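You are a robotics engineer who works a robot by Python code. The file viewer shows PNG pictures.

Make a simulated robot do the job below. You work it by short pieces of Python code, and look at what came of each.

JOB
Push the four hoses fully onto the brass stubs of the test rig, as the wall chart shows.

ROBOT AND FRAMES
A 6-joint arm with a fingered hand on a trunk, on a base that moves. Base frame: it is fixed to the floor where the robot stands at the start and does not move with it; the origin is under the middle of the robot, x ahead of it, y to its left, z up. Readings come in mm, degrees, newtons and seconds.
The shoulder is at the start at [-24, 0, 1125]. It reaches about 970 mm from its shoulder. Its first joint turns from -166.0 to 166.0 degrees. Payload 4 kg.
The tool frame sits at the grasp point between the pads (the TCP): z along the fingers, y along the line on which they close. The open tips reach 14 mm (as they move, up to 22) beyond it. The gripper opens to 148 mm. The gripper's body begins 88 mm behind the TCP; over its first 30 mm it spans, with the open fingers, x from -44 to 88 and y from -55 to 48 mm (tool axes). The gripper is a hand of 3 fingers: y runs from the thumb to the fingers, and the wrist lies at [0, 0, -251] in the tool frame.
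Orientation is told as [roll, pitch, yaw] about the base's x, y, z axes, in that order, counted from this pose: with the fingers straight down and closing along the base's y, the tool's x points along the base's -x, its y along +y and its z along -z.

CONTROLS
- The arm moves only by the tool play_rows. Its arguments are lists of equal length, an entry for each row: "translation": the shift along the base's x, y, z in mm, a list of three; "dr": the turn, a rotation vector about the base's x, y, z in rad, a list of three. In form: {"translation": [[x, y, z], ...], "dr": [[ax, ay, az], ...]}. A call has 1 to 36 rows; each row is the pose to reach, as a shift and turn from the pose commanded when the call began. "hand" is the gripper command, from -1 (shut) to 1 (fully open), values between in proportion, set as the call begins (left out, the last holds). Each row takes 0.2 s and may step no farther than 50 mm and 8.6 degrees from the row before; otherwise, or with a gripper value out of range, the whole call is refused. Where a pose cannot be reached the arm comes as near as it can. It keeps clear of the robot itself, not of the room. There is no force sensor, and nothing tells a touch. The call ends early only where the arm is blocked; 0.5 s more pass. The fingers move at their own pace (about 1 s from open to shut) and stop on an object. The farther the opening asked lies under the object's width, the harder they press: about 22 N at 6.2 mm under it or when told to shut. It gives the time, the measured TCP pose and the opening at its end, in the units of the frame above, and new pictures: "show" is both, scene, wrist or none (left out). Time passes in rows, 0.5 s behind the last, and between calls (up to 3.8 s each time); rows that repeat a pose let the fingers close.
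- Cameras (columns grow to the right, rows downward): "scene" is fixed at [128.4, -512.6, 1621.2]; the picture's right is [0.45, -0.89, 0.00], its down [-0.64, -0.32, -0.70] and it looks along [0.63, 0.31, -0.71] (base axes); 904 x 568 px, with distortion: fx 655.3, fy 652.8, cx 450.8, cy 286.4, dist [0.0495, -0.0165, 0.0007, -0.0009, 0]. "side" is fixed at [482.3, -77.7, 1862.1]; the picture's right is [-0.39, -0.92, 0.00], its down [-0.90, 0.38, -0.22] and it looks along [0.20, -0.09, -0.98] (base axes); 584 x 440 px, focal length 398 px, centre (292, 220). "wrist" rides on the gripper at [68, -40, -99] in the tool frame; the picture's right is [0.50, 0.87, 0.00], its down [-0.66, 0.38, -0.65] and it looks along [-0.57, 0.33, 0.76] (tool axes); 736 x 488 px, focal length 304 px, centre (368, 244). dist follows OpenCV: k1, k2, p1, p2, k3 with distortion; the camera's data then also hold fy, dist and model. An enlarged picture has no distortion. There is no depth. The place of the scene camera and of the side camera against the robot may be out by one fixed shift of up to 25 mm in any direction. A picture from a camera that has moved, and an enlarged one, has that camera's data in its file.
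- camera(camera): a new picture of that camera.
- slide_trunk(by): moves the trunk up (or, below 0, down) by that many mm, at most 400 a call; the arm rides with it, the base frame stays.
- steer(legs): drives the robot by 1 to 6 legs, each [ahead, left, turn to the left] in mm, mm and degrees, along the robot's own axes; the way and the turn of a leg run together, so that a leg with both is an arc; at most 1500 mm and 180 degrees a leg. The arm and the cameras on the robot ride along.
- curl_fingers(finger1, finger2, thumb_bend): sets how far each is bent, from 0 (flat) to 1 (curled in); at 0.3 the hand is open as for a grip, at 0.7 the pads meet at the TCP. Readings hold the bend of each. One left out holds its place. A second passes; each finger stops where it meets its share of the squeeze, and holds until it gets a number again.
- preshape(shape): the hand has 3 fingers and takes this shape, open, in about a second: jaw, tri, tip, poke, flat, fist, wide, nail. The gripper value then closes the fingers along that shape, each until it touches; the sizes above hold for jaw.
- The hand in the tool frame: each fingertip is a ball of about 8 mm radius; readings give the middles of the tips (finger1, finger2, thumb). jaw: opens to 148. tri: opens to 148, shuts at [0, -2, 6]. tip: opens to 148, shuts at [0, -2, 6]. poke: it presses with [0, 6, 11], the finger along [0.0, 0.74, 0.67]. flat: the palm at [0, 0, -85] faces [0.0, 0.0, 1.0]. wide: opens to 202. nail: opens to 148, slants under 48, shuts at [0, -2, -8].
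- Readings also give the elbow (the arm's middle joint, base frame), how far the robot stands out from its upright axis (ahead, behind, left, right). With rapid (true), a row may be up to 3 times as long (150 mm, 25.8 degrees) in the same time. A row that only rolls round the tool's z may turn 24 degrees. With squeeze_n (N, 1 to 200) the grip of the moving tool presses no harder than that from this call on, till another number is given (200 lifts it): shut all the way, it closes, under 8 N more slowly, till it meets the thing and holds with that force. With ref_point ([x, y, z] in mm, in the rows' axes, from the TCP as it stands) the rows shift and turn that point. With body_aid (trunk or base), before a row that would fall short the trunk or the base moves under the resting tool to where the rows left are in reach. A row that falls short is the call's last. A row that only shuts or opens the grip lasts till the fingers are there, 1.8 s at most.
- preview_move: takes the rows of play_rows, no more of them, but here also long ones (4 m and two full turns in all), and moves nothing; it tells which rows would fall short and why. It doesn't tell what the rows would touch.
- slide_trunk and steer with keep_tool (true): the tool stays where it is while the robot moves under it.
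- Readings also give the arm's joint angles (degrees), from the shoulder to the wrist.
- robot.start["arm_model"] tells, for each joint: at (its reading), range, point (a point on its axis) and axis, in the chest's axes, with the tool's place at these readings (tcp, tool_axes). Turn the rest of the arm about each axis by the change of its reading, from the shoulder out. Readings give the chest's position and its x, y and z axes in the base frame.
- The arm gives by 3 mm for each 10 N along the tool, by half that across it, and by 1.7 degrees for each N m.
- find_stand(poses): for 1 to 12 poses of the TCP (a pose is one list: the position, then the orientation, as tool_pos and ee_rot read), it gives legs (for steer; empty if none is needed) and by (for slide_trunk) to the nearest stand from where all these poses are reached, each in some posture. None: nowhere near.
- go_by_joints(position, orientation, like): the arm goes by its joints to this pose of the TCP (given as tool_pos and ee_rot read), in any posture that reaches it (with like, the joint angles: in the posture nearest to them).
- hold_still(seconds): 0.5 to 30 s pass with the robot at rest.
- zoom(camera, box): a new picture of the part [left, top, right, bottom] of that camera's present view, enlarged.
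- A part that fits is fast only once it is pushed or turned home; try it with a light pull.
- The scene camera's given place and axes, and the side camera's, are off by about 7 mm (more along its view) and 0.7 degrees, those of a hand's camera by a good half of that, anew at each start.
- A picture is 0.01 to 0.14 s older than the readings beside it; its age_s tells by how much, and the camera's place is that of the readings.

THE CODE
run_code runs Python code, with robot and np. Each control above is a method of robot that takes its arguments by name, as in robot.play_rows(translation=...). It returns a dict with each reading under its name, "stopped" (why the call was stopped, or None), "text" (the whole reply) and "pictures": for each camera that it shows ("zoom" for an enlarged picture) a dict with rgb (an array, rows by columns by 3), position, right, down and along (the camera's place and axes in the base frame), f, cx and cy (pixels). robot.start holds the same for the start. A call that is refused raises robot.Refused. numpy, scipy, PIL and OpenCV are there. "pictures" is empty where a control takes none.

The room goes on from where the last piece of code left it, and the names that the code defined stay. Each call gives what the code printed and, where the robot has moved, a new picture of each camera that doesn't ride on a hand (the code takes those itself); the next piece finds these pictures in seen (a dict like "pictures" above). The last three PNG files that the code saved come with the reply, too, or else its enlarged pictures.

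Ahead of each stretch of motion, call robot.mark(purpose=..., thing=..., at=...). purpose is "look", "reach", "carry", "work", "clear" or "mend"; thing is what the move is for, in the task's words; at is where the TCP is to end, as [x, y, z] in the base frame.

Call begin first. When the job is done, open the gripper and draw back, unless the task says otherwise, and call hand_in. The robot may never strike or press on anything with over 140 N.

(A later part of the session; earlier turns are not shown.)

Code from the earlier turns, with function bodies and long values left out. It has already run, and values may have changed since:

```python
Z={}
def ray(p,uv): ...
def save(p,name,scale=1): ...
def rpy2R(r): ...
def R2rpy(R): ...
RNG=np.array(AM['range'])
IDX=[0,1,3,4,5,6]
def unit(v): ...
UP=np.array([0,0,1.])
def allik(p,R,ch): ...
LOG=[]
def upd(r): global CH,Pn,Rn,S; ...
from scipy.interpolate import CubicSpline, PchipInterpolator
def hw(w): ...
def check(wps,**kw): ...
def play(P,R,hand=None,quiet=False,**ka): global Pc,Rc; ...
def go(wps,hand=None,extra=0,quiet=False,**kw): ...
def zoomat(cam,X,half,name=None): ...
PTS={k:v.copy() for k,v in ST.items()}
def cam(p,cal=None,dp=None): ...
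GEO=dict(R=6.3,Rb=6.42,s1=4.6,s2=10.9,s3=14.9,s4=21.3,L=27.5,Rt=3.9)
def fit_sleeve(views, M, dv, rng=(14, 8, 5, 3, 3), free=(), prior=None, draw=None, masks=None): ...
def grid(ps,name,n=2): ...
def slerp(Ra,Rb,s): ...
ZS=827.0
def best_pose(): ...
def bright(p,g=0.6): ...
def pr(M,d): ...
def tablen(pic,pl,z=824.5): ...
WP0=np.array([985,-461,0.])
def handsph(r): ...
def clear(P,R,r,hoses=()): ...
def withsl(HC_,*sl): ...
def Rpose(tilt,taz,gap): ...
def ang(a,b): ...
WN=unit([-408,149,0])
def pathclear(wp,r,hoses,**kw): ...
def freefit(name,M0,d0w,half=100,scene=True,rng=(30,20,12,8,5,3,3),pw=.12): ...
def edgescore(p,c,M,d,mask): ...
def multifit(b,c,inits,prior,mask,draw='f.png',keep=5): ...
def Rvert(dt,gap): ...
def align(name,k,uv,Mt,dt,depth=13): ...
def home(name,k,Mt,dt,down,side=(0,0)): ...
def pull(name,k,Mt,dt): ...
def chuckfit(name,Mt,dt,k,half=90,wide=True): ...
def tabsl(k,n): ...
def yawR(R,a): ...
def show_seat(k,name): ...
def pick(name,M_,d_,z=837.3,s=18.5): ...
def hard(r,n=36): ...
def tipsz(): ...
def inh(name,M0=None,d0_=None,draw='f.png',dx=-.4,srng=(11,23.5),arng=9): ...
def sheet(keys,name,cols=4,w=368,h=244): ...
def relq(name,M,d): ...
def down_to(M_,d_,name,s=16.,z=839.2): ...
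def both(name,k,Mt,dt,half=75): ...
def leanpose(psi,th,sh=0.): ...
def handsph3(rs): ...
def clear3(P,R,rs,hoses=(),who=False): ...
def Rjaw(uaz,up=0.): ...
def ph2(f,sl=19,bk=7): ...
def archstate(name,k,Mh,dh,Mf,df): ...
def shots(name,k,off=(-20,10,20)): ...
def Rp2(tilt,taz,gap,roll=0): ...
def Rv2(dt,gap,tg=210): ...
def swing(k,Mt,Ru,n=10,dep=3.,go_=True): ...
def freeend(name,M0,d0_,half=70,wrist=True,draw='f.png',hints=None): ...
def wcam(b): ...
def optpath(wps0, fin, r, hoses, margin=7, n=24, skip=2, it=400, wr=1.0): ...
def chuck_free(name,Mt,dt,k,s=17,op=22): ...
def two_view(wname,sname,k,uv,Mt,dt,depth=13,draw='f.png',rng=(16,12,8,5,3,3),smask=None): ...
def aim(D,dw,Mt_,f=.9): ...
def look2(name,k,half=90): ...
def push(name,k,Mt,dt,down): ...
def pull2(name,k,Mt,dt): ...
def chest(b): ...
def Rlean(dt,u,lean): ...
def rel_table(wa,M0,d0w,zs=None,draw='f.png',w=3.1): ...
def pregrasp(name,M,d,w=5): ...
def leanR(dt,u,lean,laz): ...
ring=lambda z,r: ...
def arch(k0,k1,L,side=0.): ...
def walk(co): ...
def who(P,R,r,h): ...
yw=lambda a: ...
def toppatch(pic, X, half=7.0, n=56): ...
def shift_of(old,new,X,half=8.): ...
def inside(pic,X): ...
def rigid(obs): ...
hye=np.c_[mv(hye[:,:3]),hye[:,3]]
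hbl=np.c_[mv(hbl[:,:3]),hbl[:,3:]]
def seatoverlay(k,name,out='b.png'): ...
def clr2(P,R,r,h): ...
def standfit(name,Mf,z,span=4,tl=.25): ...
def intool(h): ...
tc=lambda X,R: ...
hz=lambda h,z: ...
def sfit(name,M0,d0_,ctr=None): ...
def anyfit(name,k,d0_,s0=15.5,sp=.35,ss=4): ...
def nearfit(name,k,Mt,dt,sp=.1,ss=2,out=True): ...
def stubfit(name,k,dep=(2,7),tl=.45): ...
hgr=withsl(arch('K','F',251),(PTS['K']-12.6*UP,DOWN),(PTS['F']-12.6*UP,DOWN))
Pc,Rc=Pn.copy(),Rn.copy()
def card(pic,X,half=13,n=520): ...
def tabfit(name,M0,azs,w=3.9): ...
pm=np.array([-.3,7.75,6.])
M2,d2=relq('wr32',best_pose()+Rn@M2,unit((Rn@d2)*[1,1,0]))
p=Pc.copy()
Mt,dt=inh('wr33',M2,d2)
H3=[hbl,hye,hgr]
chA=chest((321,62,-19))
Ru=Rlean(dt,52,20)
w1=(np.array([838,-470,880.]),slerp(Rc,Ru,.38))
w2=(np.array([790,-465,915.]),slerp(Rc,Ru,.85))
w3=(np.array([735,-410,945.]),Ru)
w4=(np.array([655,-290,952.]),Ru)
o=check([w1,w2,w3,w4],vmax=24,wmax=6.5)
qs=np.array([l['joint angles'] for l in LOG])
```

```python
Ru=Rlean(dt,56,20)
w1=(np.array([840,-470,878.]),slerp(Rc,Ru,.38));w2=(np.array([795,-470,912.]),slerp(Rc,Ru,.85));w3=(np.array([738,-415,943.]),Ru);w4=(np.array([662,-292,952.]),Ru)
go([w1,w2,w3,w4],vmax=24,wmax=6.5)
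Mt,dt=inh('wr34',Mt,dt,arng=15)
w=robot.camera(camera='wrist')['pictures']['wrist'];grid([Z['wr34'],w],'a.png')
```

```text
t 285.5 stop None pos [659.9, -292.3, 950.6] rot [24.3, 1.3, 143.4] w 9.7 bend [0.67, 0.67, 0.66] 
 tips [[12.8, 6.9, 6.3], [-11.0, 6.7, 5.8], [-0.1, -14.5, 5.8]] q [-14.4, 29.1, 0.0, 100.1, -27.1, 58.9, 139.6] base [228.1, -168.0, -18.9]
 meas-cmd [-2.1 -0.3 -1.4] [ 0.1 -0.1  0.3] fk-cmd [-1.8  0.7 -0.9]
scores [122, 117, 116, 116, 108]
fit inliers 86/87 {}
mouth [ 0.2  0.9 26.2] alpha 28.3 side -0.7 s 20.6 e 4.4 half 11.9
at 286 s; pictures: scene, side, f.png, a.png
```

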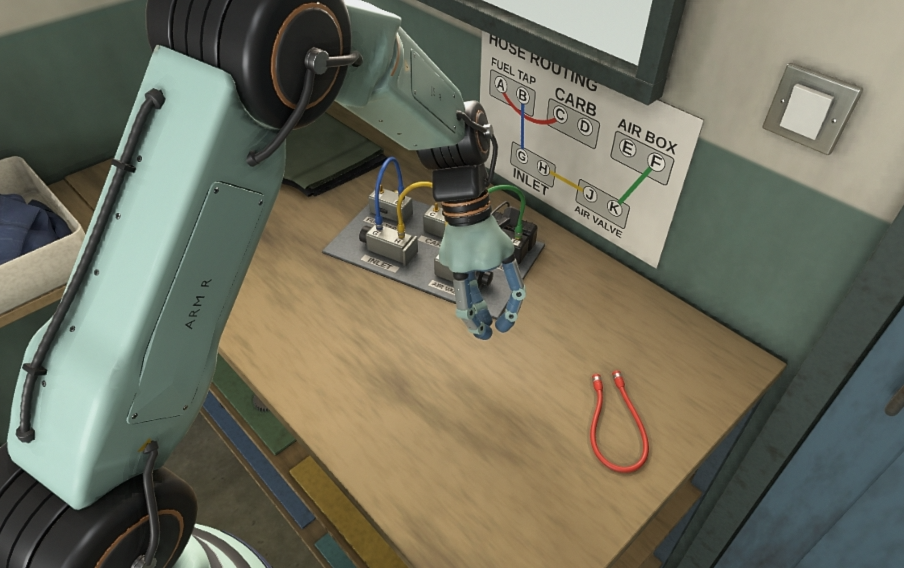

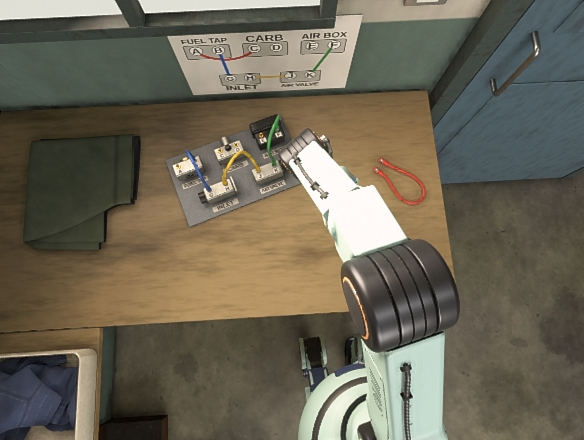

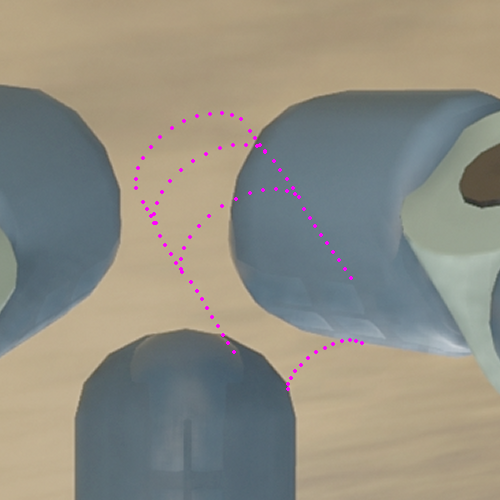

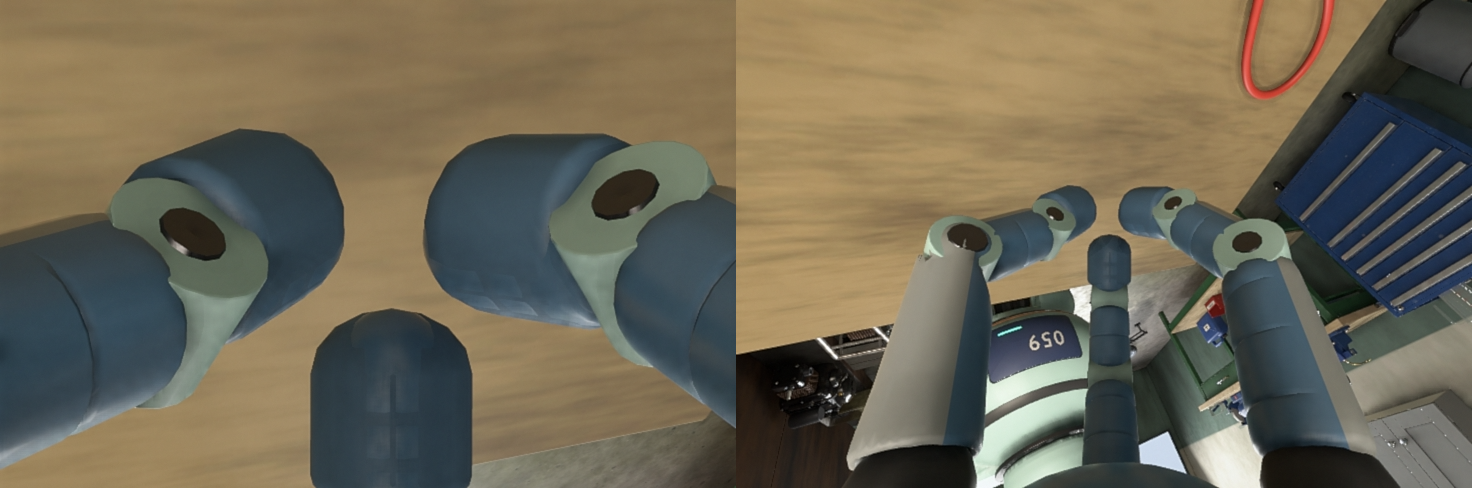

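```python
def sm(l):
    t=np.array(l['fingertips']);r=np.hypot(t[:,0],t[:,1])
    return '%6.1f z%6.1f w%5.1f b%s r%s half %.1f y %.1f'%(l['time'],l['tool_pos'][2],l['gripper_width'],l['bend'],r.round(1).tolist(),(t[0,0]-t[1,0])/2,t[:2,1].mean())
last=None
for l in LOG:
    t=l['time']
    if (t<52) or (100<t<150) or (179<t<200) or t>258:
        if l['gripper_width']<20 and t!=last: print(sm(l))
        last=t
```

```text
11.5 z 839.7 w  5.6 b[0.7, 0.71, 0.75] r[10.0, 9.2, 0.7] half 9.5 y 1.4
  14.7 z 838.2 w 14.9 b[0.66, 0.65, 0.63] r[13.9, 14.5, 20.1] half 12.4 y 7.0
  16.2 z 907.9 w 12.5 b[0.69, 0.68, 0.63] r[9.6, 10.3, 20.1] half 7.9 y 6.0
  18.5 z 839.0 w 16.5 b[0.65, 0.65, 0.63] r[17.8, 16.4, 20.1] half 15.4 y 7.5
  19.9 z 844.5 w 17.8 b[0.65, 0.64, 0.63] r[17.1, 17.2, 20.1] half 14.8 y 8.7
  20.7 z 840.2 w 17.8 b[0.65, 0.64, 0.63] r[17.1, 17.2, 20.1] half 14.8 y 8.7
  21.8 z 840.0 w  9.6 b[0.7, 0.66, 0.63] r[9.1, 13.6, 20.1] half 10.6 y 4.1
  23.1 z 849.3 w 10.5 b[0.7, 0.66, 0.63] r[8.1, 13.7, 20.1] half 9.5 y 5.1
  24.0 z 841.2 w 10.3 b[0.69, 0.67, 0.63] r[8.6, 12.0, 20.1] half 9.5 y 3.9
  25.1 z 841.4 w 16.4 b[0.66, 0.65, 0.63] r[16.4, 16.7, 20.1] half 14.6 y 7.9
  26.1 z 838.7 w 16.3 b[0.66, 0.65, 0.63] r[16.4, 16.7, 20.1] half 14.6 y 7.9
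  27.2 z 839.2 w  9.5 b[0.69, 0.65, 0.63] r[9.1, 14.8, 20.1] half 10.9 y 4.8
  29.0 z 871.4 w  9.4 b[0.69, 0.64, 0.63] r[7.2, 14.3, 20.1] half 9.9 y 4.0
  33.3 z 965.1 w 10.5 b[0.69, 0.7, 0.63] r[10.2, 6.3, 20.1] half 7.1 y 4.0
  36.8 z 854.3 w 17.0 b[0.65, 0.65, 0.65] r[16.3, 16.6, 16.5] half 13.9 y 8.7
  38.0 z 838.9 w 16.9 b[0.66, 0.66, 0.65] r[16.3, 14.8, 16.5] half 13.9 y 7.1
  39.0 z 838.4 w 10.8 b[0.67, 0.67, 0.65] r[14.3, 12.7, 16.5] half 11.7 y 6.7
  39.4 z 836.8 w 10.7 b[0.67, 0.67, 0.65] r[13.1, 13.8, 16.5] half 12.1 y 5.9
  40.7 z 836.2 w  9.5 b[0.67, 0.67, 0.65] r[12.8, 13.5, 16.5] half 12.1 y 5.2
  42.4 z 862.0 w  7.9 b[0.67, 0.68, 0.65] r[12.5, 11.9, 16.5] half 11.8 y 3.1
  46.3 z 946.0 w  7.8 b[0.68, 0.68, 0.65] r[11.7, 11.9, 16.5] half 11.4 y 2.8
  48.6 z 910.5 w  7.8 b[0.68, 0.68, 0.65] r[11.7, 11.9, 16.5] half 11.4 y 2.8
  50.3 z 895.9 w 13.2 b[0.66, 0.66, 0.65] r[15.1, 16.1, 16.5] half 12.4 y 9.6
 104.6 z 920.3 w  7.8 b[0.69, 0.69, 0.66] r[10.3, 9.4, 16.2] half 8.3 y 5.2
 108.0 z 850.9 w 16.7 b[0.65, 0.65, 0.66] r[16.6, 17.8, 16.8] half 14.6 y 9.1
 109.0 z 838.8 w 16.8 b[0.65, 0.65, 0.66] r[16.1, 16.4, 16.8] half 14.2 y 7.8
 110.3 z 838.8 w 12.8 b[0.67, 0.68, 0.66] r[15.4, 11.6, 16.8] half 11.8 y 6.6
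 110.7 z 839.9 w 12.8 b[0.67, 0.68, 0.66] r[15.4, 11.6, 16.8] half 11.8 y 6.6
 112.0 z 840.1 w 11.1 b[0.66, 0.66, 0.66] r[14.3, 13.1, 16.8] half 12.4 y 5.8
 114.5 z 872.6 w 16.1 b[0.67, 0.7, 0.66] r[15.7, 8.7, 16.2] half 9.3 y 7.3
 115.0 z 872.4 w 16.1 b[0.67, 0.69, 0.66] r[16.9, 9.7, 16.2] half 9.8 y 8.6
 116.4 z 849.1 w 17.4 b[0.65, 0.65, 0.66] r[17.1, 17.3, 16.2] half 14.6 y 9.1
 117.9 z 838.7 w 14.7 b[0.66, 0.66, 0.66] r[16.9, 14.7, 15.1] half 13.6 y 8.1
 118.9 z 838.7 w  9.8 b[0.67, 0.66, 0.66] r[14.7, 14.3, 15.1] half 12.7 y 7.0
 120.7 z 864.7 w  9.5 b[0.67, 0.66, 0.66] r[12.5, 14.3, 15.1] half 11.8 y 6.3
 125.4 z 913.4 w  8.2 b[0.68, 0.68, 0.66] r[12.3, 10.9, 15.1] half 9.9 y 6.2
 129.0 z 849.3 w 18.6 b[0.65, 0.65, 0.65] r[17.1, 17.7, 17.4] half 14.9 y 9.0
 130.5 z 838.0 w 14.3 b[0.66, 0.66, 0.66] r[16.6, 15.2, 13.5] half 13.6 y 8.2
 132.0 z 837.7 w 10.1 b[0.66, 0.66, 0.66] r[13.8, 13.2, 15.6] half 11.7 y 6.8
 133.2 z 845.5 w 10.0 b[0.67, 0.68, 0.66] r[13.9, 12.5, 15.6] half 11.3 y 6.8
 134.5 z 845.5 w 10.1 b[0.66, 0.68, 0.66] r[13.3, 13.0, 15.6] half 11.1 y 7.2
 136.4 z 889.6 w  8.5 b[0.68, 0.66, 0.66] r[11.4, 13.5, 15.6] half 10.6 y 6.5
 140.7 z 910.8 w  8.0 b[0.68, 0.66, 0.66] r[11.3, 13.5, 15.6] half 10.9 y 5.9
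 143.6 z 894.5 w  8.2 b[0.68, 0.69, 0.66] r[11.9, 11.3, 15.6] half 10.8 y 4.1
 147.3 z 887.9 w  6.4 b[0.69, 0.69, 0.66] r[8.7, 9.7, 15.6] half 8.6 y 2.1
 179.1 z 888.7 w 19.5 b[0.65, 0.65, 0.65] r[17.3, 17.5, 17.3] half 15.1 y 8.7
 180.4 z 889.6 w 19.5 b[0.65, 0.65, 0.65] r[17.3, 17.5, 17.3] half 15.1 y 8.7
 181.6 z 852.6 w 19.5 b[0.65, 0.65, 0.65] r[17.3, 17.5, 17.3] half 15.1 y 8.7
 182.8 z 838.1 w 15.1 b[0.66, 0.66, 0.66] r[15.7, 14.9, 15.3] half 13.6 y 7.0
 183.9 z 838.4 w 10.2 b[0.66, 0.66, 0.66] r[14.1, 14.0, 15.3] half 12.2 y 7.0
 185.2 z 843.2 w 11.1 b[0.66, 0.66, 0.66] r[14.3, 14.4, 15.3] half 11.9 y 8.1
 186.0 z 843.3 w  5.0 b[0.69, 0.68, 0.66] r[10.7, 11.6, 15.3] half 11.0 y 1.9
 189.3 z 904.6 w  5.7 b[0.69, 0.68, 0.66] r[10.4, 10.9, 15.3] half 10.3 y 2.6
 192.9 z 915.3 w  5.7 b[0.69, 0.68, 0.66] r[10.4, 10.9, 15.3] half 10.3 y 2.6
 195.5 z 899.6 w  5.9 b[0.69, 0.68, 0.66] r[10.4, 10.9, 15.3] half 10.3 y 2.6
 197.3 z 899.6 w  5.9 b[0.69, 0.68, 0.66] r[10.4, 10.7, 15.3] half 10.2 y 2.5
 259.8 z 849.9 w 19.5 b[0.66, 0.67, 0.64] r[15.1, 14.9, 16.7] half 13.1 y 7.3
 261.2 z 838.8 w 15.8 b[0.66, 0.66, 0.66] r[16.8, 15.6, 15.0] half 14.2 y 7.7
 262.3 z 839.0 w  9.6 b[0.67, 0.66, 0.66] r[12.8, 14.5, 15.0] half 12.1 y 6.5
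 263.4 z 845.8 w 11.5 b[0.66, 0.69, 0.66] r[15.2, 9.8, 15.0] half 10.9 y 6.0
 264.7 z 845.5 w 10.7 b[0.66, 0.68, 0.66] r[13.9, 11.4, 15.0] half 11.2 y 5.9
 267.2 z 847.5 w  6.8 b[0.69, 0.68, 0.66] r[10.2, 11.4, 15.0] half 9.7 y 4.9
 270.0 z 847.4 w 18.9 b[0.65, 0.65, 0.65] r[17.9, 17.3, 16.4] half 15.1 y 9.0
 271.5 z 839.3 w 14.3 b[0.66, 0.66, 0.66] r[16.4, 16.3, 15.5] half 13.9 y 8.5
 272.6 z 838.9 w 10.8 b[0.66, 0.67, 0.66] r[14.7, 14.1, 15.5] half 12.2 y 7.5
 273.9 z 844.3 w 11.8 b[0.66, 0.68, 0.66] r[15.4, 11.9, 15.5] half 12.0 y 6.4
 275.1 z 844.4 w  7.4 b[0.69, 0.68, 0.66] r[11.8, 12.6, 15.5] half 11.2 y 4.8
 277.0 z 847.9 w 18.3 b[0.65, 0.65, 0.65] r[15.8, 16.9, 17.2] half 14.3 y 7.9
 278.3 z 839.4 w 14.4 b[0.65, 0.66, 0.66] r[15.8, 16.0, 14.5] half 13.9 y 7.7
 278.6 z 839.4 w 14.6 b[0.66, 0.66, 0.66] r[15.8, 16.0, 14.5] half 13.9 y 7.7
 279.7 z 839.4 w  9.3 b[0.67, 0.67, 0.66] r[13.7, 13.3, 14.5] half 12.4 y 5.3
 280.8 z 845.2 w  9.3 b[0.67, 0.67, 0.66] r[13.7, 13.6, 14.5] half 12.1 y 6.3
 285.5 z 950.6 w  9.7 b[0.67, 0.67, 0.66] r[14.5, 12.9, 14.5] half 11.9 y 6.8
at 286 s; pictures: none, as the robot has not moved
```

```python
X0=np.array([835,-445,827.])
q=zoomat('scene',X0,55,'s_r40');d=zoomat('side',X0,70,'d_r40');save(q,'a.png');save(d,'b.png')
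print(ZS,GEO)
```

```text
827.0 {'R': 6.15, 'Rb': 6.43, 's1': 4.75, 's2': 10.75, 's3': 14.9, 's4': 21.3, 'L': 27.0, 'Rt': 3.9}
at 286 s; pictures: a.png, b.png
```

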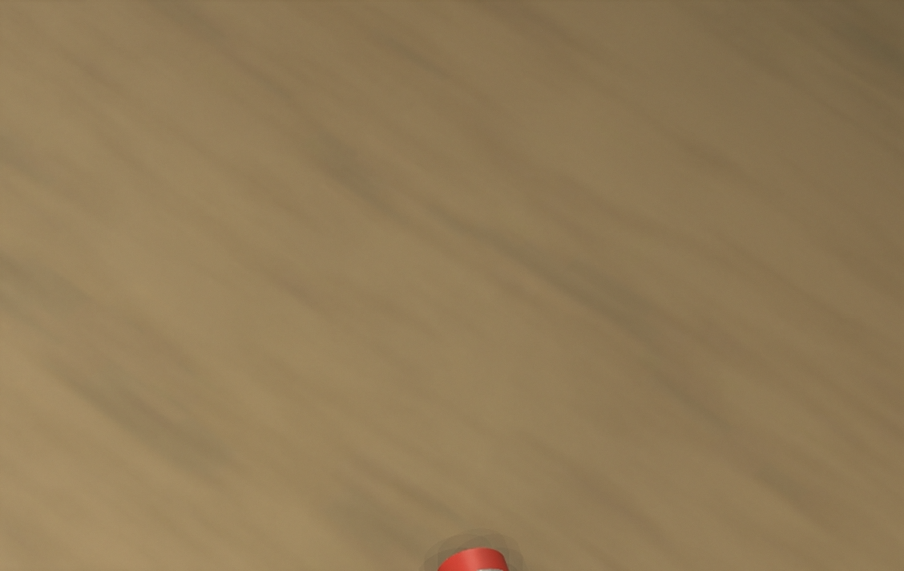

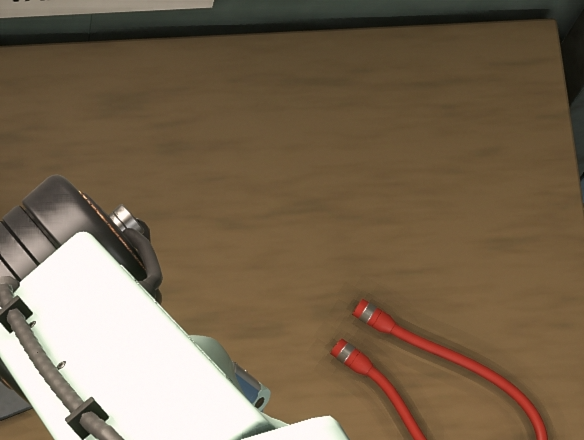

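```python
def onz(c,uv,z):
    o,v=ray(c,uv);return o+v*(z-o[2])/v[2]
cd=cam(d);m2=onz(cd,(358,307),827);t2=onz(cd,(393,328),827);m1=onz(cd,(337,346),827);t1=onz(cd,(370,371),827);print(m1,t1,m2,t2)
X0=(m1+t1+m2+t2)/4
q=zoomat('scene',X0,45,'s_r40');d=zoomat('side',X0,45,'d_r40')
V=[(q,cam(q)),(d,cam(d))]
M1r,d1r=fit_sleeve(V,m1,m1-t1,rng=(30,20,14,8,5,3,3),draw='a.png');M2r,d2r=fit_sleeve(V,m2,m2-t2,rng=(30,20,14,8,5,3,3),draw='b.png')
for M,dd in((M1r,d1r),(M2r,d2r)):print(M,dd.round(3).tolist(),np.degrees(np.arctan2(dd[1],dd[0])))
d=zoomat('side',X0+[-40,-40,0],110,'d_r41');save(d,'c.png')
```

```text
[ 736.6 -433.   827. ] [ 713.  -445.3  827. ] [ 755.6 -457.1  827. ] [ 733.7 -471.8  827. ]
fit inliers 147/177 {}
fit inliers 146/164 {}
[ 737.7 -433.3  824.2] [0.879, 0.477, 0.003] 28.49529772208507
[ 756.5 -457.6  825.1] [0.828, 0.559, 0.041] 34.02130562185249
at 286 s; pictures: a.png, b.png, c.png
```

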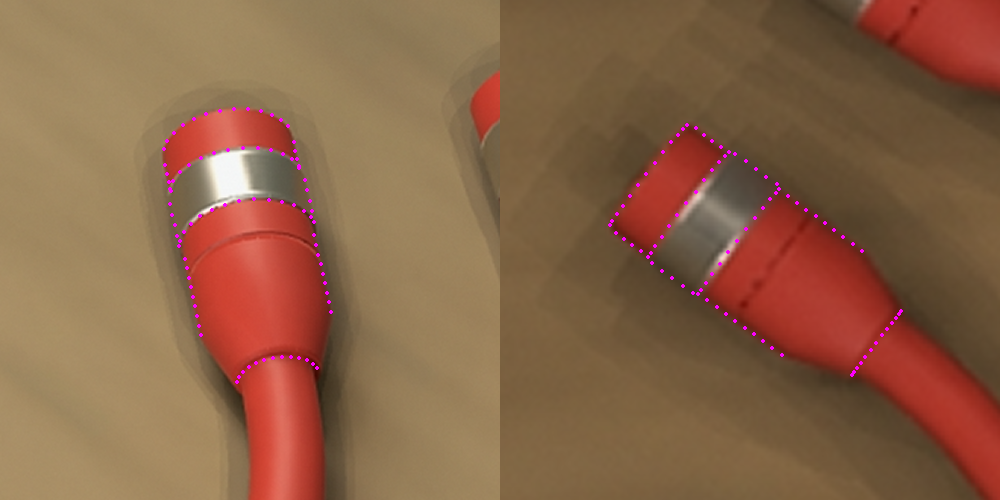

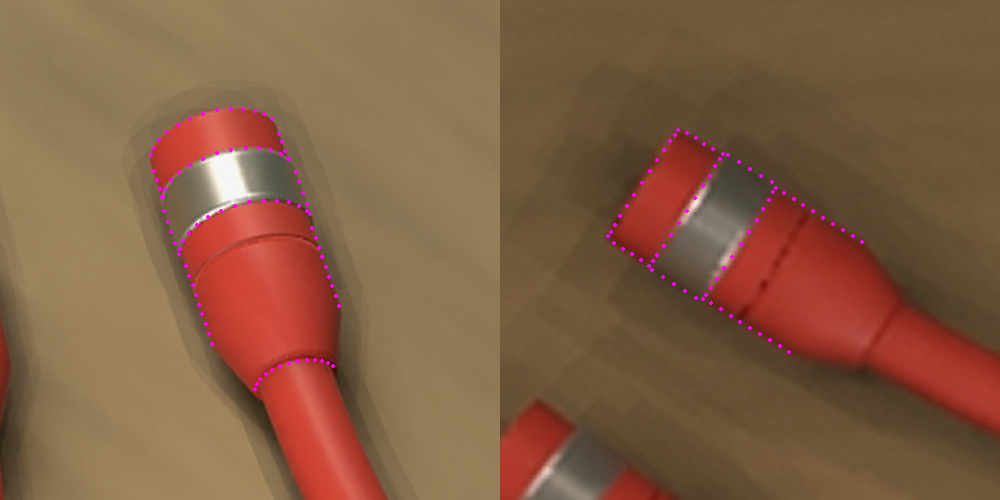

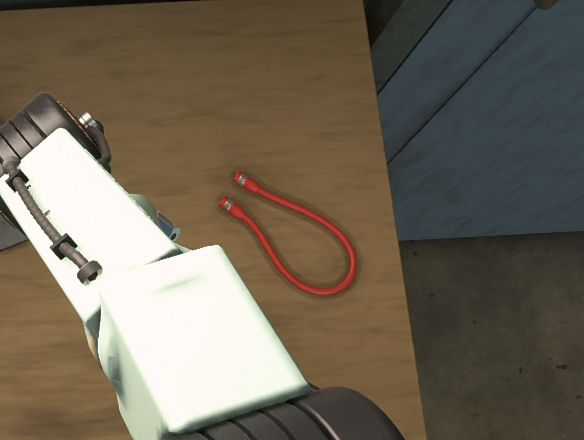

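```python
cd=cam(d)
px=[(253,187),(275,196),(300,207),(325,222),(345,242),(353,265),(345,284),(325,292),(303,287),(283,270),(270,250),(256,228),(244,214)]
C=np.array([onz(cd,u,825) for u in px]);s_=np.r_[0,np.cumsum(np.linalg.norm(np.diff(C,axis=0),axis=1))];print(s_[-1])
hr=PchipInterpolator(s_,C)(np.linspace(0,s_[-1],70));print(hr[[0,3,6,9,-10,-7,-4,-1]])
M1r[2]=M2r[2]=827;d1r=unit(d1r*[1,1,0]);d2r=unit(d2r*[1,1,0])
def Rpick(az,tilt): return rpy2R([-tilt,0,az+90])
for nm,M,dd,oth in(('r2',M2r,d2r,withsl(hr[35:],(M1r,d1r))),('r1',M1r,d1r,withsl(hr[:35],(M2r,d2r)))):
    az=np.degrees(np.arctan2(dd[1],dd[0]))
    for tilt in(40,44,48,52):
        R=Rpick(az,tilt);row=[]
        for s in(11,13,15,17):
            P=M-s*dd+[0,0,2]-R@pm;row.append((round(clear(P,R,15,[oth])[0],1),round(clr2(P,R,15,oth)[0],1)))
        print(nm,tilt,row,[q.round(0).tolist() for q in allik(P,R,CH)][:1])
```

```text
296.11752041185025
[[ 738.4 -468.8  825. ]
 [ 729.1 -477.7  825. ]
 [ 719.6 -486.5  825. ]
 [ 710.2 -495.3  825. ]
 [ 677.8 -454.5  825. ]
 [ 690.6 -453.3  825. ]
 [ 703.3 -451.2  825. ]
 [ 715.7 -447.6  825. ]]
r2 40 [(np.float64(-0.3), np.float64(-2.9)), (np.float64(-0.3), np.float64(-2.1)), (np.float64(-0.3), np.float64(-1.1)), (np.float64(-0.3), np.float64(-0.7))] [[25.0, 51.0, 0.0, 86.0, 65.0, 47.0, 51.0]]
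r2 44 [(np.float64(-0.3), np.float64(-3.7)), (np.float64(-0.3), np.float64(-2.7)), (np.float64(-0.3), np.float64(-1.6)), (np.float64(-0.3), np.float64(-0.9))] [[26.0, 53.0, 0.0, 86.0, 70.0, 50.0, 47.0]]
r2 48 [(np.float64(-0.3), np.float64(-4.4)), (np.float64(-0.3), np.float64(-3.3)), (np.float64(-0.3), np.float64(-2.1)), (np.float64(-0.3), np.float64(-1.4))] [[27.0, 54.0, 0.0, 86.0, 73.0, 54.0, 43.0]]
r2 52 [(np.float64(-0.3), np.float64(-5.1)), (np.float64(-0.3), np.float64(-3.9)), (np.float64(-0.3), np.float64(-2.8)), (np.float64(-0.3), np.float64(-2.4))] [[28.0, 56.0, 0.0, 86.0, 77.0, 57.0, 39.0]]
r1 40 [(np.float64(-0.3), np.float64(-1.4)), (np.float64(-0.3), np.float64(-0.8)), (np.float64(-0.3), np.float64(-0.1)), (np.float64(-0.3), np.float64(0.9))] [[24.0, 47.0, 0.0, 98.0, 76.0, 42.0, 44.0]]
r1 44 [(np.float64(-0.3), np.float64(-1.6)), (np.float64(-0.3), np.float64(-1.0)), (np.float64(-0.3), np.float64(-0.2)), (np.float64(-0.3), np.float64(0.8))] [[25.0, 48.0, 0.0, 98.0, 80.0, 45.0, 39.0]]
r1 48 [(np.float64(-0.3), np.float64(-1.8)), (np.float64(-0.3), np.float64(-1.2)), (np.float64(-0.3), np.float64(-0.3)), (np.float64(-0.3), np.float64(0.2))] [[26.0, 49.0, 0.0, 98.0, 84.0, 49.0, 34.0]]
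r1 52 [(np.float64(-0.3), np.float64(-1.9)), (np.float64(-0.3), np.float64(-1.3)), (np.float64(-0.3), np.float64(-0.9)), (np.float64(-0.3), np.float64(-0.6))] [[27.0, 51.0, 0.0, 98.0, 87.0, 53.0, 31.0]]
at 286 s; pictures: none, as the robot has not moved
```

```python
hr[:,2]=824.6+2.4*(np.exp(-np.arange(70)*4.3/25)+np.exp(-np.arange(70)[::-1]*4.3/25))
oth=withsl(hr[35:],(M1r,d1r));az=34
for tilt in(46,50):
  for dy in(0,5,8,11,15):
    R=Rpick(az+dy,tilt);row=[]
    for s in(15,16.5,18):
        P=M2r-s*d2r+[0,0,2]-R@pm;row.append(float(round(clr2(P,R,15,oth)[0],1)))
    print(tilt,dy,row,who(P,R,15,oth))
for nm in('wg3','wg4','wg5','wg6','wg7'):print(nm in Z,end=' ')
print([(k,v['t']) for k,v in Z.items() if isinstance(v,dict) and 't' in v and (178<v['t']<198 or 36<v['t']<49) and k[0]=='w'])
```

```text
46 0 [-2.6, -2.4, -2.0] box -0.3 sph 0 box 13 | hose -2.0 sph 12 [ 712. -449.  827.]
46 5 [-1.3, -0.8, -0.4] box -0.3 sph 0 box 13 | hose -0.4 sph 12 [ 707. -450.  826.]
46 8 [-0.2, 0.3, 0.6] box -0.3 sph 0 box 13 | hose 0.6 sph 12 [ 707. -450.  826.]
46 11 [1.0, 1.3, 1.7] box -0.3 sph 0 box 13 | hose 1.7 sph 12 [ 707. -450.  826.]
46 15 [2.3, 2.8, 3.0] box -0.3 sph 0 box 13 | hose 3.0 sph 11 [ 716. -448.  827.]
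50 0 [-3.7, -3.4, -2.8] box -0.3 sph 0 box 13 | hose -2.8 sph 12 [ 712. -449.  827.]
50 5 [-2.1, -1.5, -1.3] box -0.3 sph 0 box 13 | hose -1.3 sph 12 [ 707. -450.  826.]
50 8 [-0.9, -0.5, -0.1] box -0.3 sph 0 box 13 | hose -0.1 sph 12 [ 707. -450.  826.]
50 11 [0.4, 0.7, 1.1] box -0.3 sph 0 box 13 | hose 1.1 sph 12 [ 707. -450.  826.]
50 15 [2.1, 2.5, 2.9] box -0.3 sph 0 box 13 | hose 2.9 sph 11 [ 716. -448.  827.]
True True True True False [('w14', 36.8), ('w15a', 38.0), ('w15b', 39.0), ('w16a', 40.7), ('w16b', 42.4), ('w17', 46.3), ('w17f', 46.3), ('w17_B', 46.3), ('w17_A', 46.3), ('w18', 48.6), ('wg0', 180.4), ('wg1', 181.6), ('wg2', 182.8), ('wg3', 183.9), ('wg4', 185.2), ('wg5', 186.0), ('wg6', 189.3), ('wg40', 192.9), ('wg41', 195.5)]
at 286 s; pictures: none, as the robot has not moved
```

```python
grid([bright(Z[k],.8) for k in('wg2','wg4','wg5','wg6','w16b','wr33')],'a.png')
```

```text
at 286 s; pictures: a.png
```

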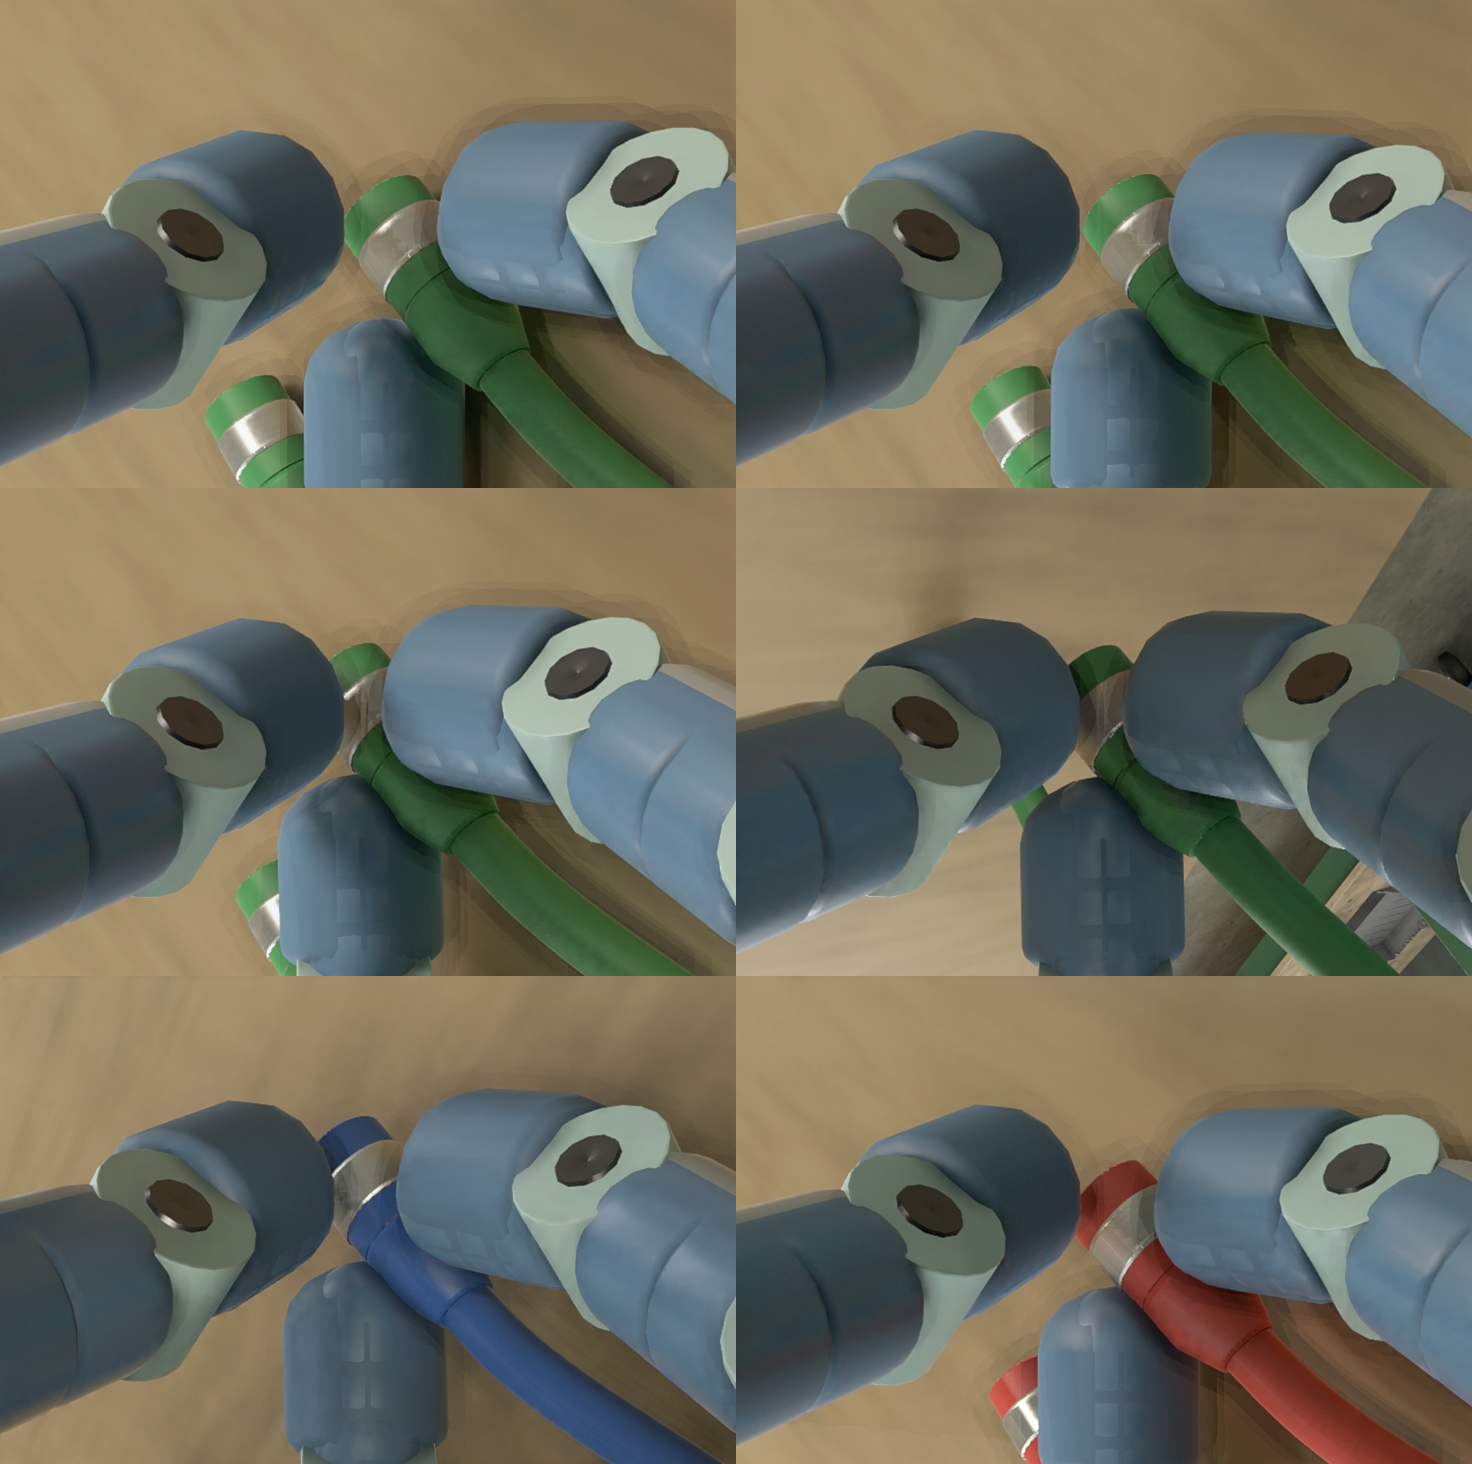

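```python
Rr4=Rpick(42,50);Pg=M2r-16.5*d2r+[0,0,2]-Rr4@pm;print(Pg)
robot.mark(purpose='mend',thing='red hose end',at=Pg.round(0).tolist())
wp=[(np.array([715,-410,915.]),slerp(Rc,Rr4,.68)),(Pg+[-3,0,28],slerp(Rc,Rr4,.98)),(Pg+[0,0,10],Rr4)]
o=check(wp,vmax=34,wmax=7);pathclear(wp,19,[withsl(hr,(M1r,d1r),(M2r,d2r)),hgr],vmax=34,wmax=7)
go(wp,hand=hw(18.7),vmax=34,wmax=7,extra=1,squeeze_n=200)
M_,d_=pregrasp('r42',M2r,d2r)
```

```text
[ 743.3 -466.8  838.8]
rows 13 min [-13.   26.7  79.7 -25.5  39.4  43.8   0. ] max [ 27.8  56.3 101.3  66.7  61.1 137.8   0.2] end [27.8 56.3 79.7 66.7 61.1 43.8  0.2] maxstep [ 4.6  6.1  5.3 12.8  6.4 13.2  0.2]
[[110 110 109 107 102  95  86  78  68  54  36  20   8]
 [168 159 144 129 114  98  83  69  57  42  26  13   3]
 [107 120 140 157 168 181 196 214 233 255 269 270 270]]
t 289.4 stop None pos [741.8, -468.0, 848.3] rot [-50.0, 0.1, 132.0] w 18.7 bend [0.65, 0.65, 0.65] 
 tips [[14.6, 9.4, 6.6], [-15.0, 9.2, 5.7], [0.2, -16.6, 6.3]] q [27.9, 56.5, 0.0, 79.6, 66.8, 61.1, 43.7] base [228.1, -168.0, -18.9]
 meas-cmd [-1.5 -1.2 -0.5] [-0.1 -0.1  0. ] fk-cmd [-0.3 -0.7 -1.4]
scores [686, 686, 685, 685, 685]
fit inliers 57/63 {}
tool [-0.7  5.6 25.8] [0.128, -0.651, 0.749] lateral -2.8 world [ 753.9 -456.5  827. ] vs [ 756.5 -457.6  827. ] az 34.7
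at 289 s; pictures: scene, side, a.png, f.png
```

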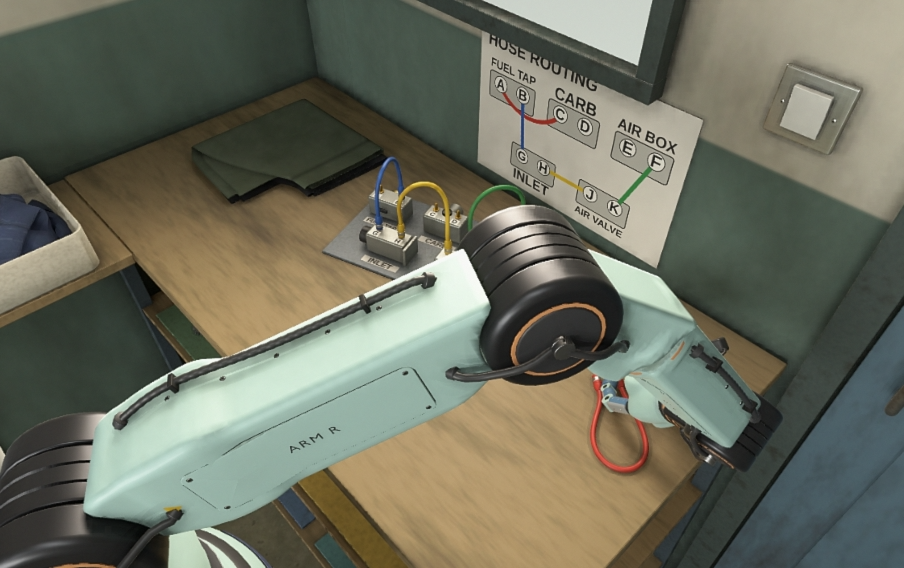

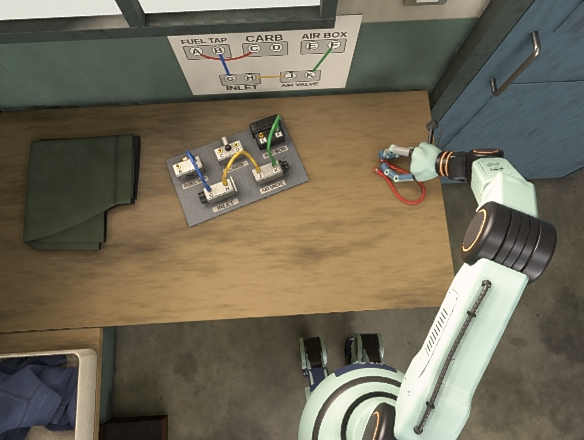

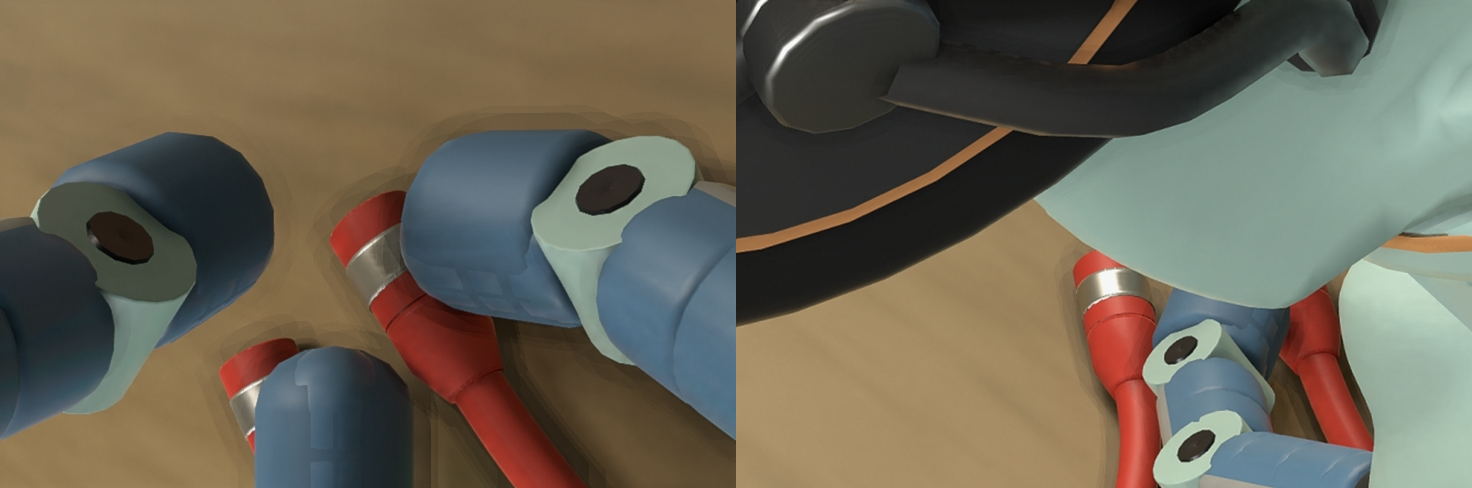

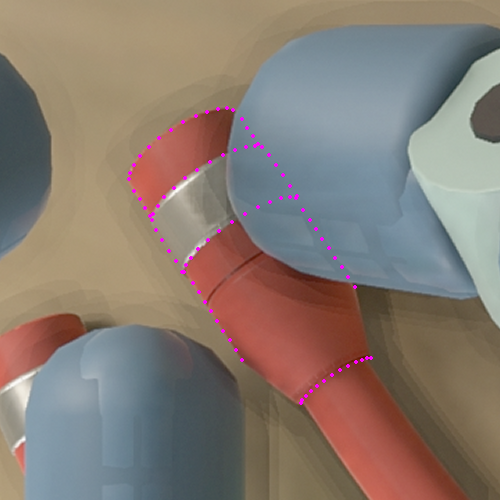

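```python
sh=Rn@(M_-17.0*d_-pm);p=Pc+sh;p[2]=838.3;print(sh,p)
Mw_=best_pose()+Rn@M_;dw_=Rn@d_
play([np.r_[Pc[:2]*.3+p[:2]*.7,846.5],p+[0,0,5],p+[0,0,2],p,p],[Rc]*5,hand=hw(15.2),squeeze_n=200);print(tipsz(),best_pose())
a=zoomat('wrist',Pn+Rn@[0,0,10],100,'wr43');grid([a,Z['wg2']],'a.png')
M2,d2=relq('wr43',Mw_,unit(dw_*[1,1,0]))
```

```text
[ -2.    1.6 -11.4] [ 741.3 -465.1  838.3]
t 290.9 stop None pos [741.5, -465.0, 838.2] rot [-50.0, 0.1, 132.0] w 14.7 bend [0.66, 0.66, 0.66] 
 tips [[14.2, 7.6, 5.9], [-14.1, 6.7, 5.7], [0.5, -14.9, 6.4]] q [27.8, 57.2, 0.0, 79.9, 67.3, 60.6, 42.7] base [228.1, -168.0, -18.9]
 meas-cmd [ 0.2  0.1 -0.1] [-0.1 -0.1  0. ] fk-cmd [-0.1  0.1  0.5]
[828.9 829.7] [ 741.4 -465.   838.5]
scores [641, 641, 638, 638, 637]
fit inliers 50/58 {}
[ 0.8 -1.4 20. ] [0.079, -0.636, 0.768] s 16.4 Q-pm [-0.6  1.9  1.6] [-0.4  0.5 -2.5]
at 291 s; pictures: scene, side, a.png, f.png
```

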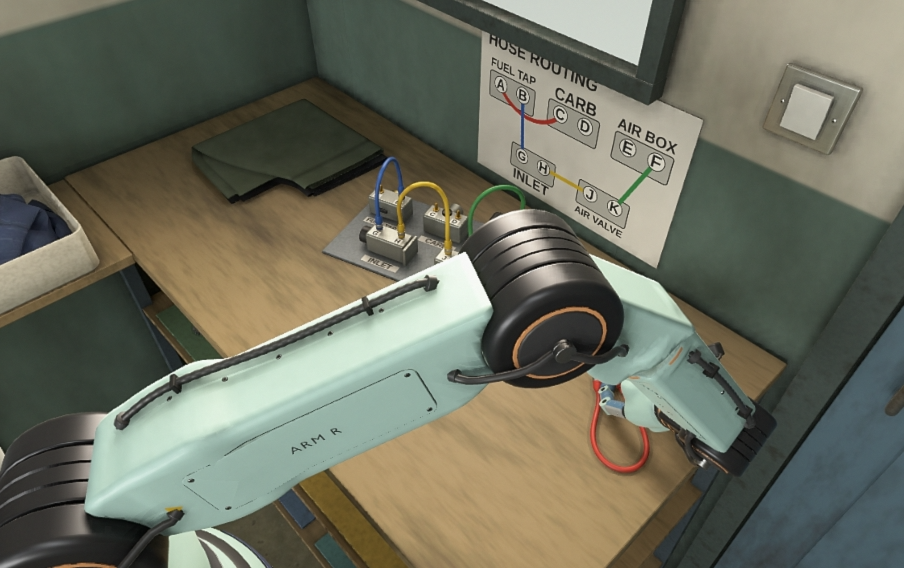

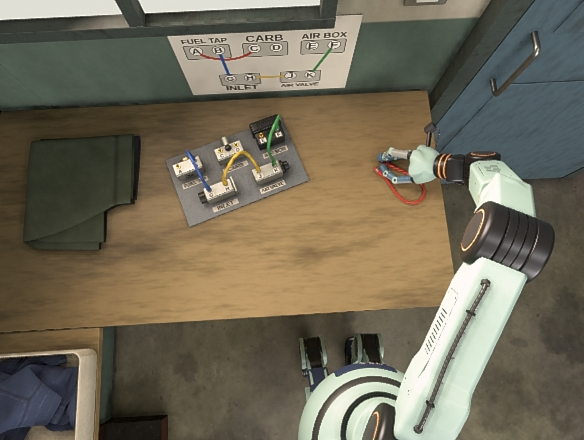

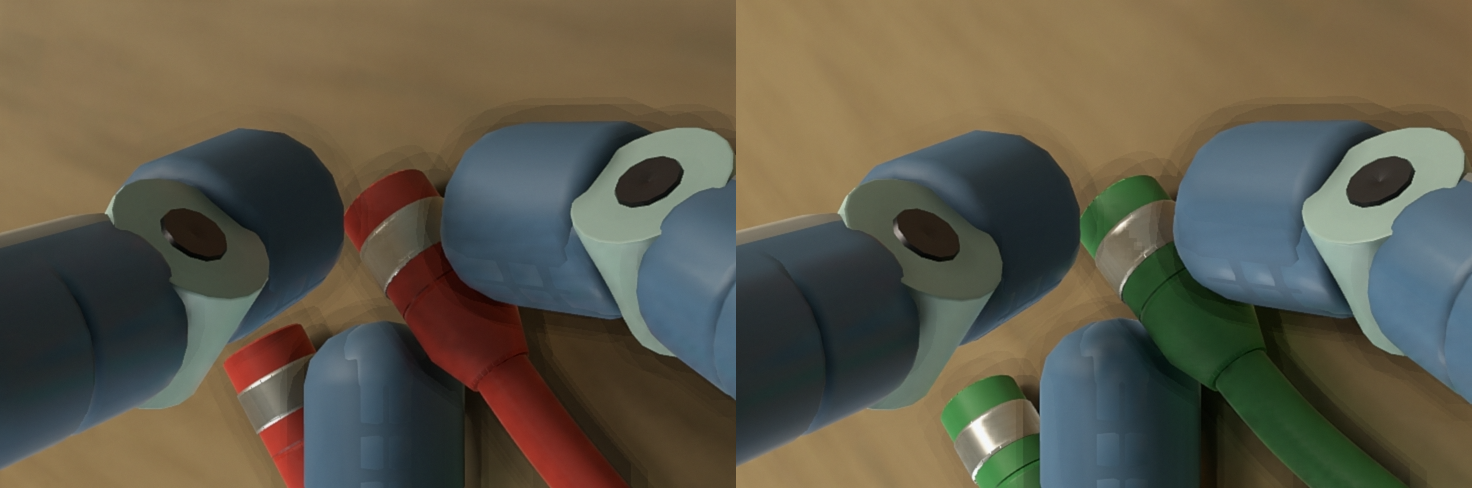

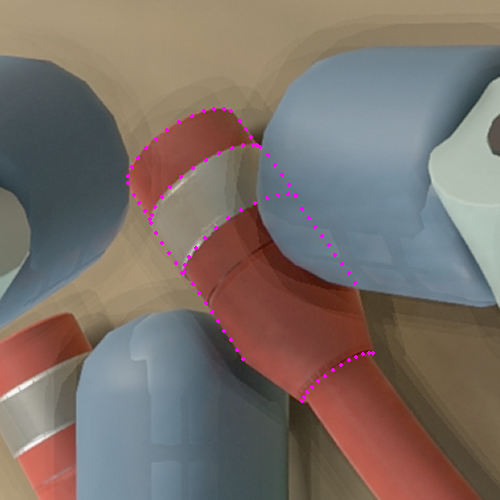

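```python
r=upd(robot.curl_fingers(finger1=0.676,finger2=0.676));print(sm(S))
a=zoomat('wrist',Pn+Rn@[0,0,10],100,'wr44')
robot.mark(purpose='carry',thing='red hose, first end',at=[round(x) for x in PTS['A']+[0,0,10]])
p=Pc.copy();play([p+UP*h for h in(1.3,2.8,4.5,6)],[Rc]*4);print(sm(S),tipsz())
Mt,dt=inh('wr45',M2,d2);grid([Z['wr44'],Z['wr45'],Z['wg3'],Z['wg4']],'a.png')
```

```text
291.8 z 837.7 w  9.9 b[0.67, 0.67, 0.66] r[13.6, 13.3, 14.9] half 12.2 y 5.8
t 293.0 stop None pos [741.0, -465.6, 843.2] rot [-50.0, 0.1, 131.9] w 10.6 bend [0.66, 0.67, 0.66] 
 tips [[12.5, 8.0, 5.5], [-11.2, 7.5, 6.0], [0.5, -14.9, 6.4]] q [27.9, 56.5, 0.0, 80.3, 67.2, 60.7, 42.9] base [228.1, -168.0, -18.9]
 meas-cmd [-0.3 -0.5 -1.1] [-0.1 -0.1 -0.1] fk-cmd [-0.5 -0.7  0. ]
 293.0 z 843.2 w 10.6 b[0.66, 0.67, 0.66] r[14.8, 13.5, 14.9] half 11.8 y 7.8 [834.1 834.1]
scores [716, 715, 713, 712, 705]
fit inliers 132/134 {}
mouth [-0.4 -1.6 20.1] alpha 40.5 side -0.8 s 17.0 e 2.3 half 11.9
at 293 s; pictures: scene, side, f.png, a.png
```

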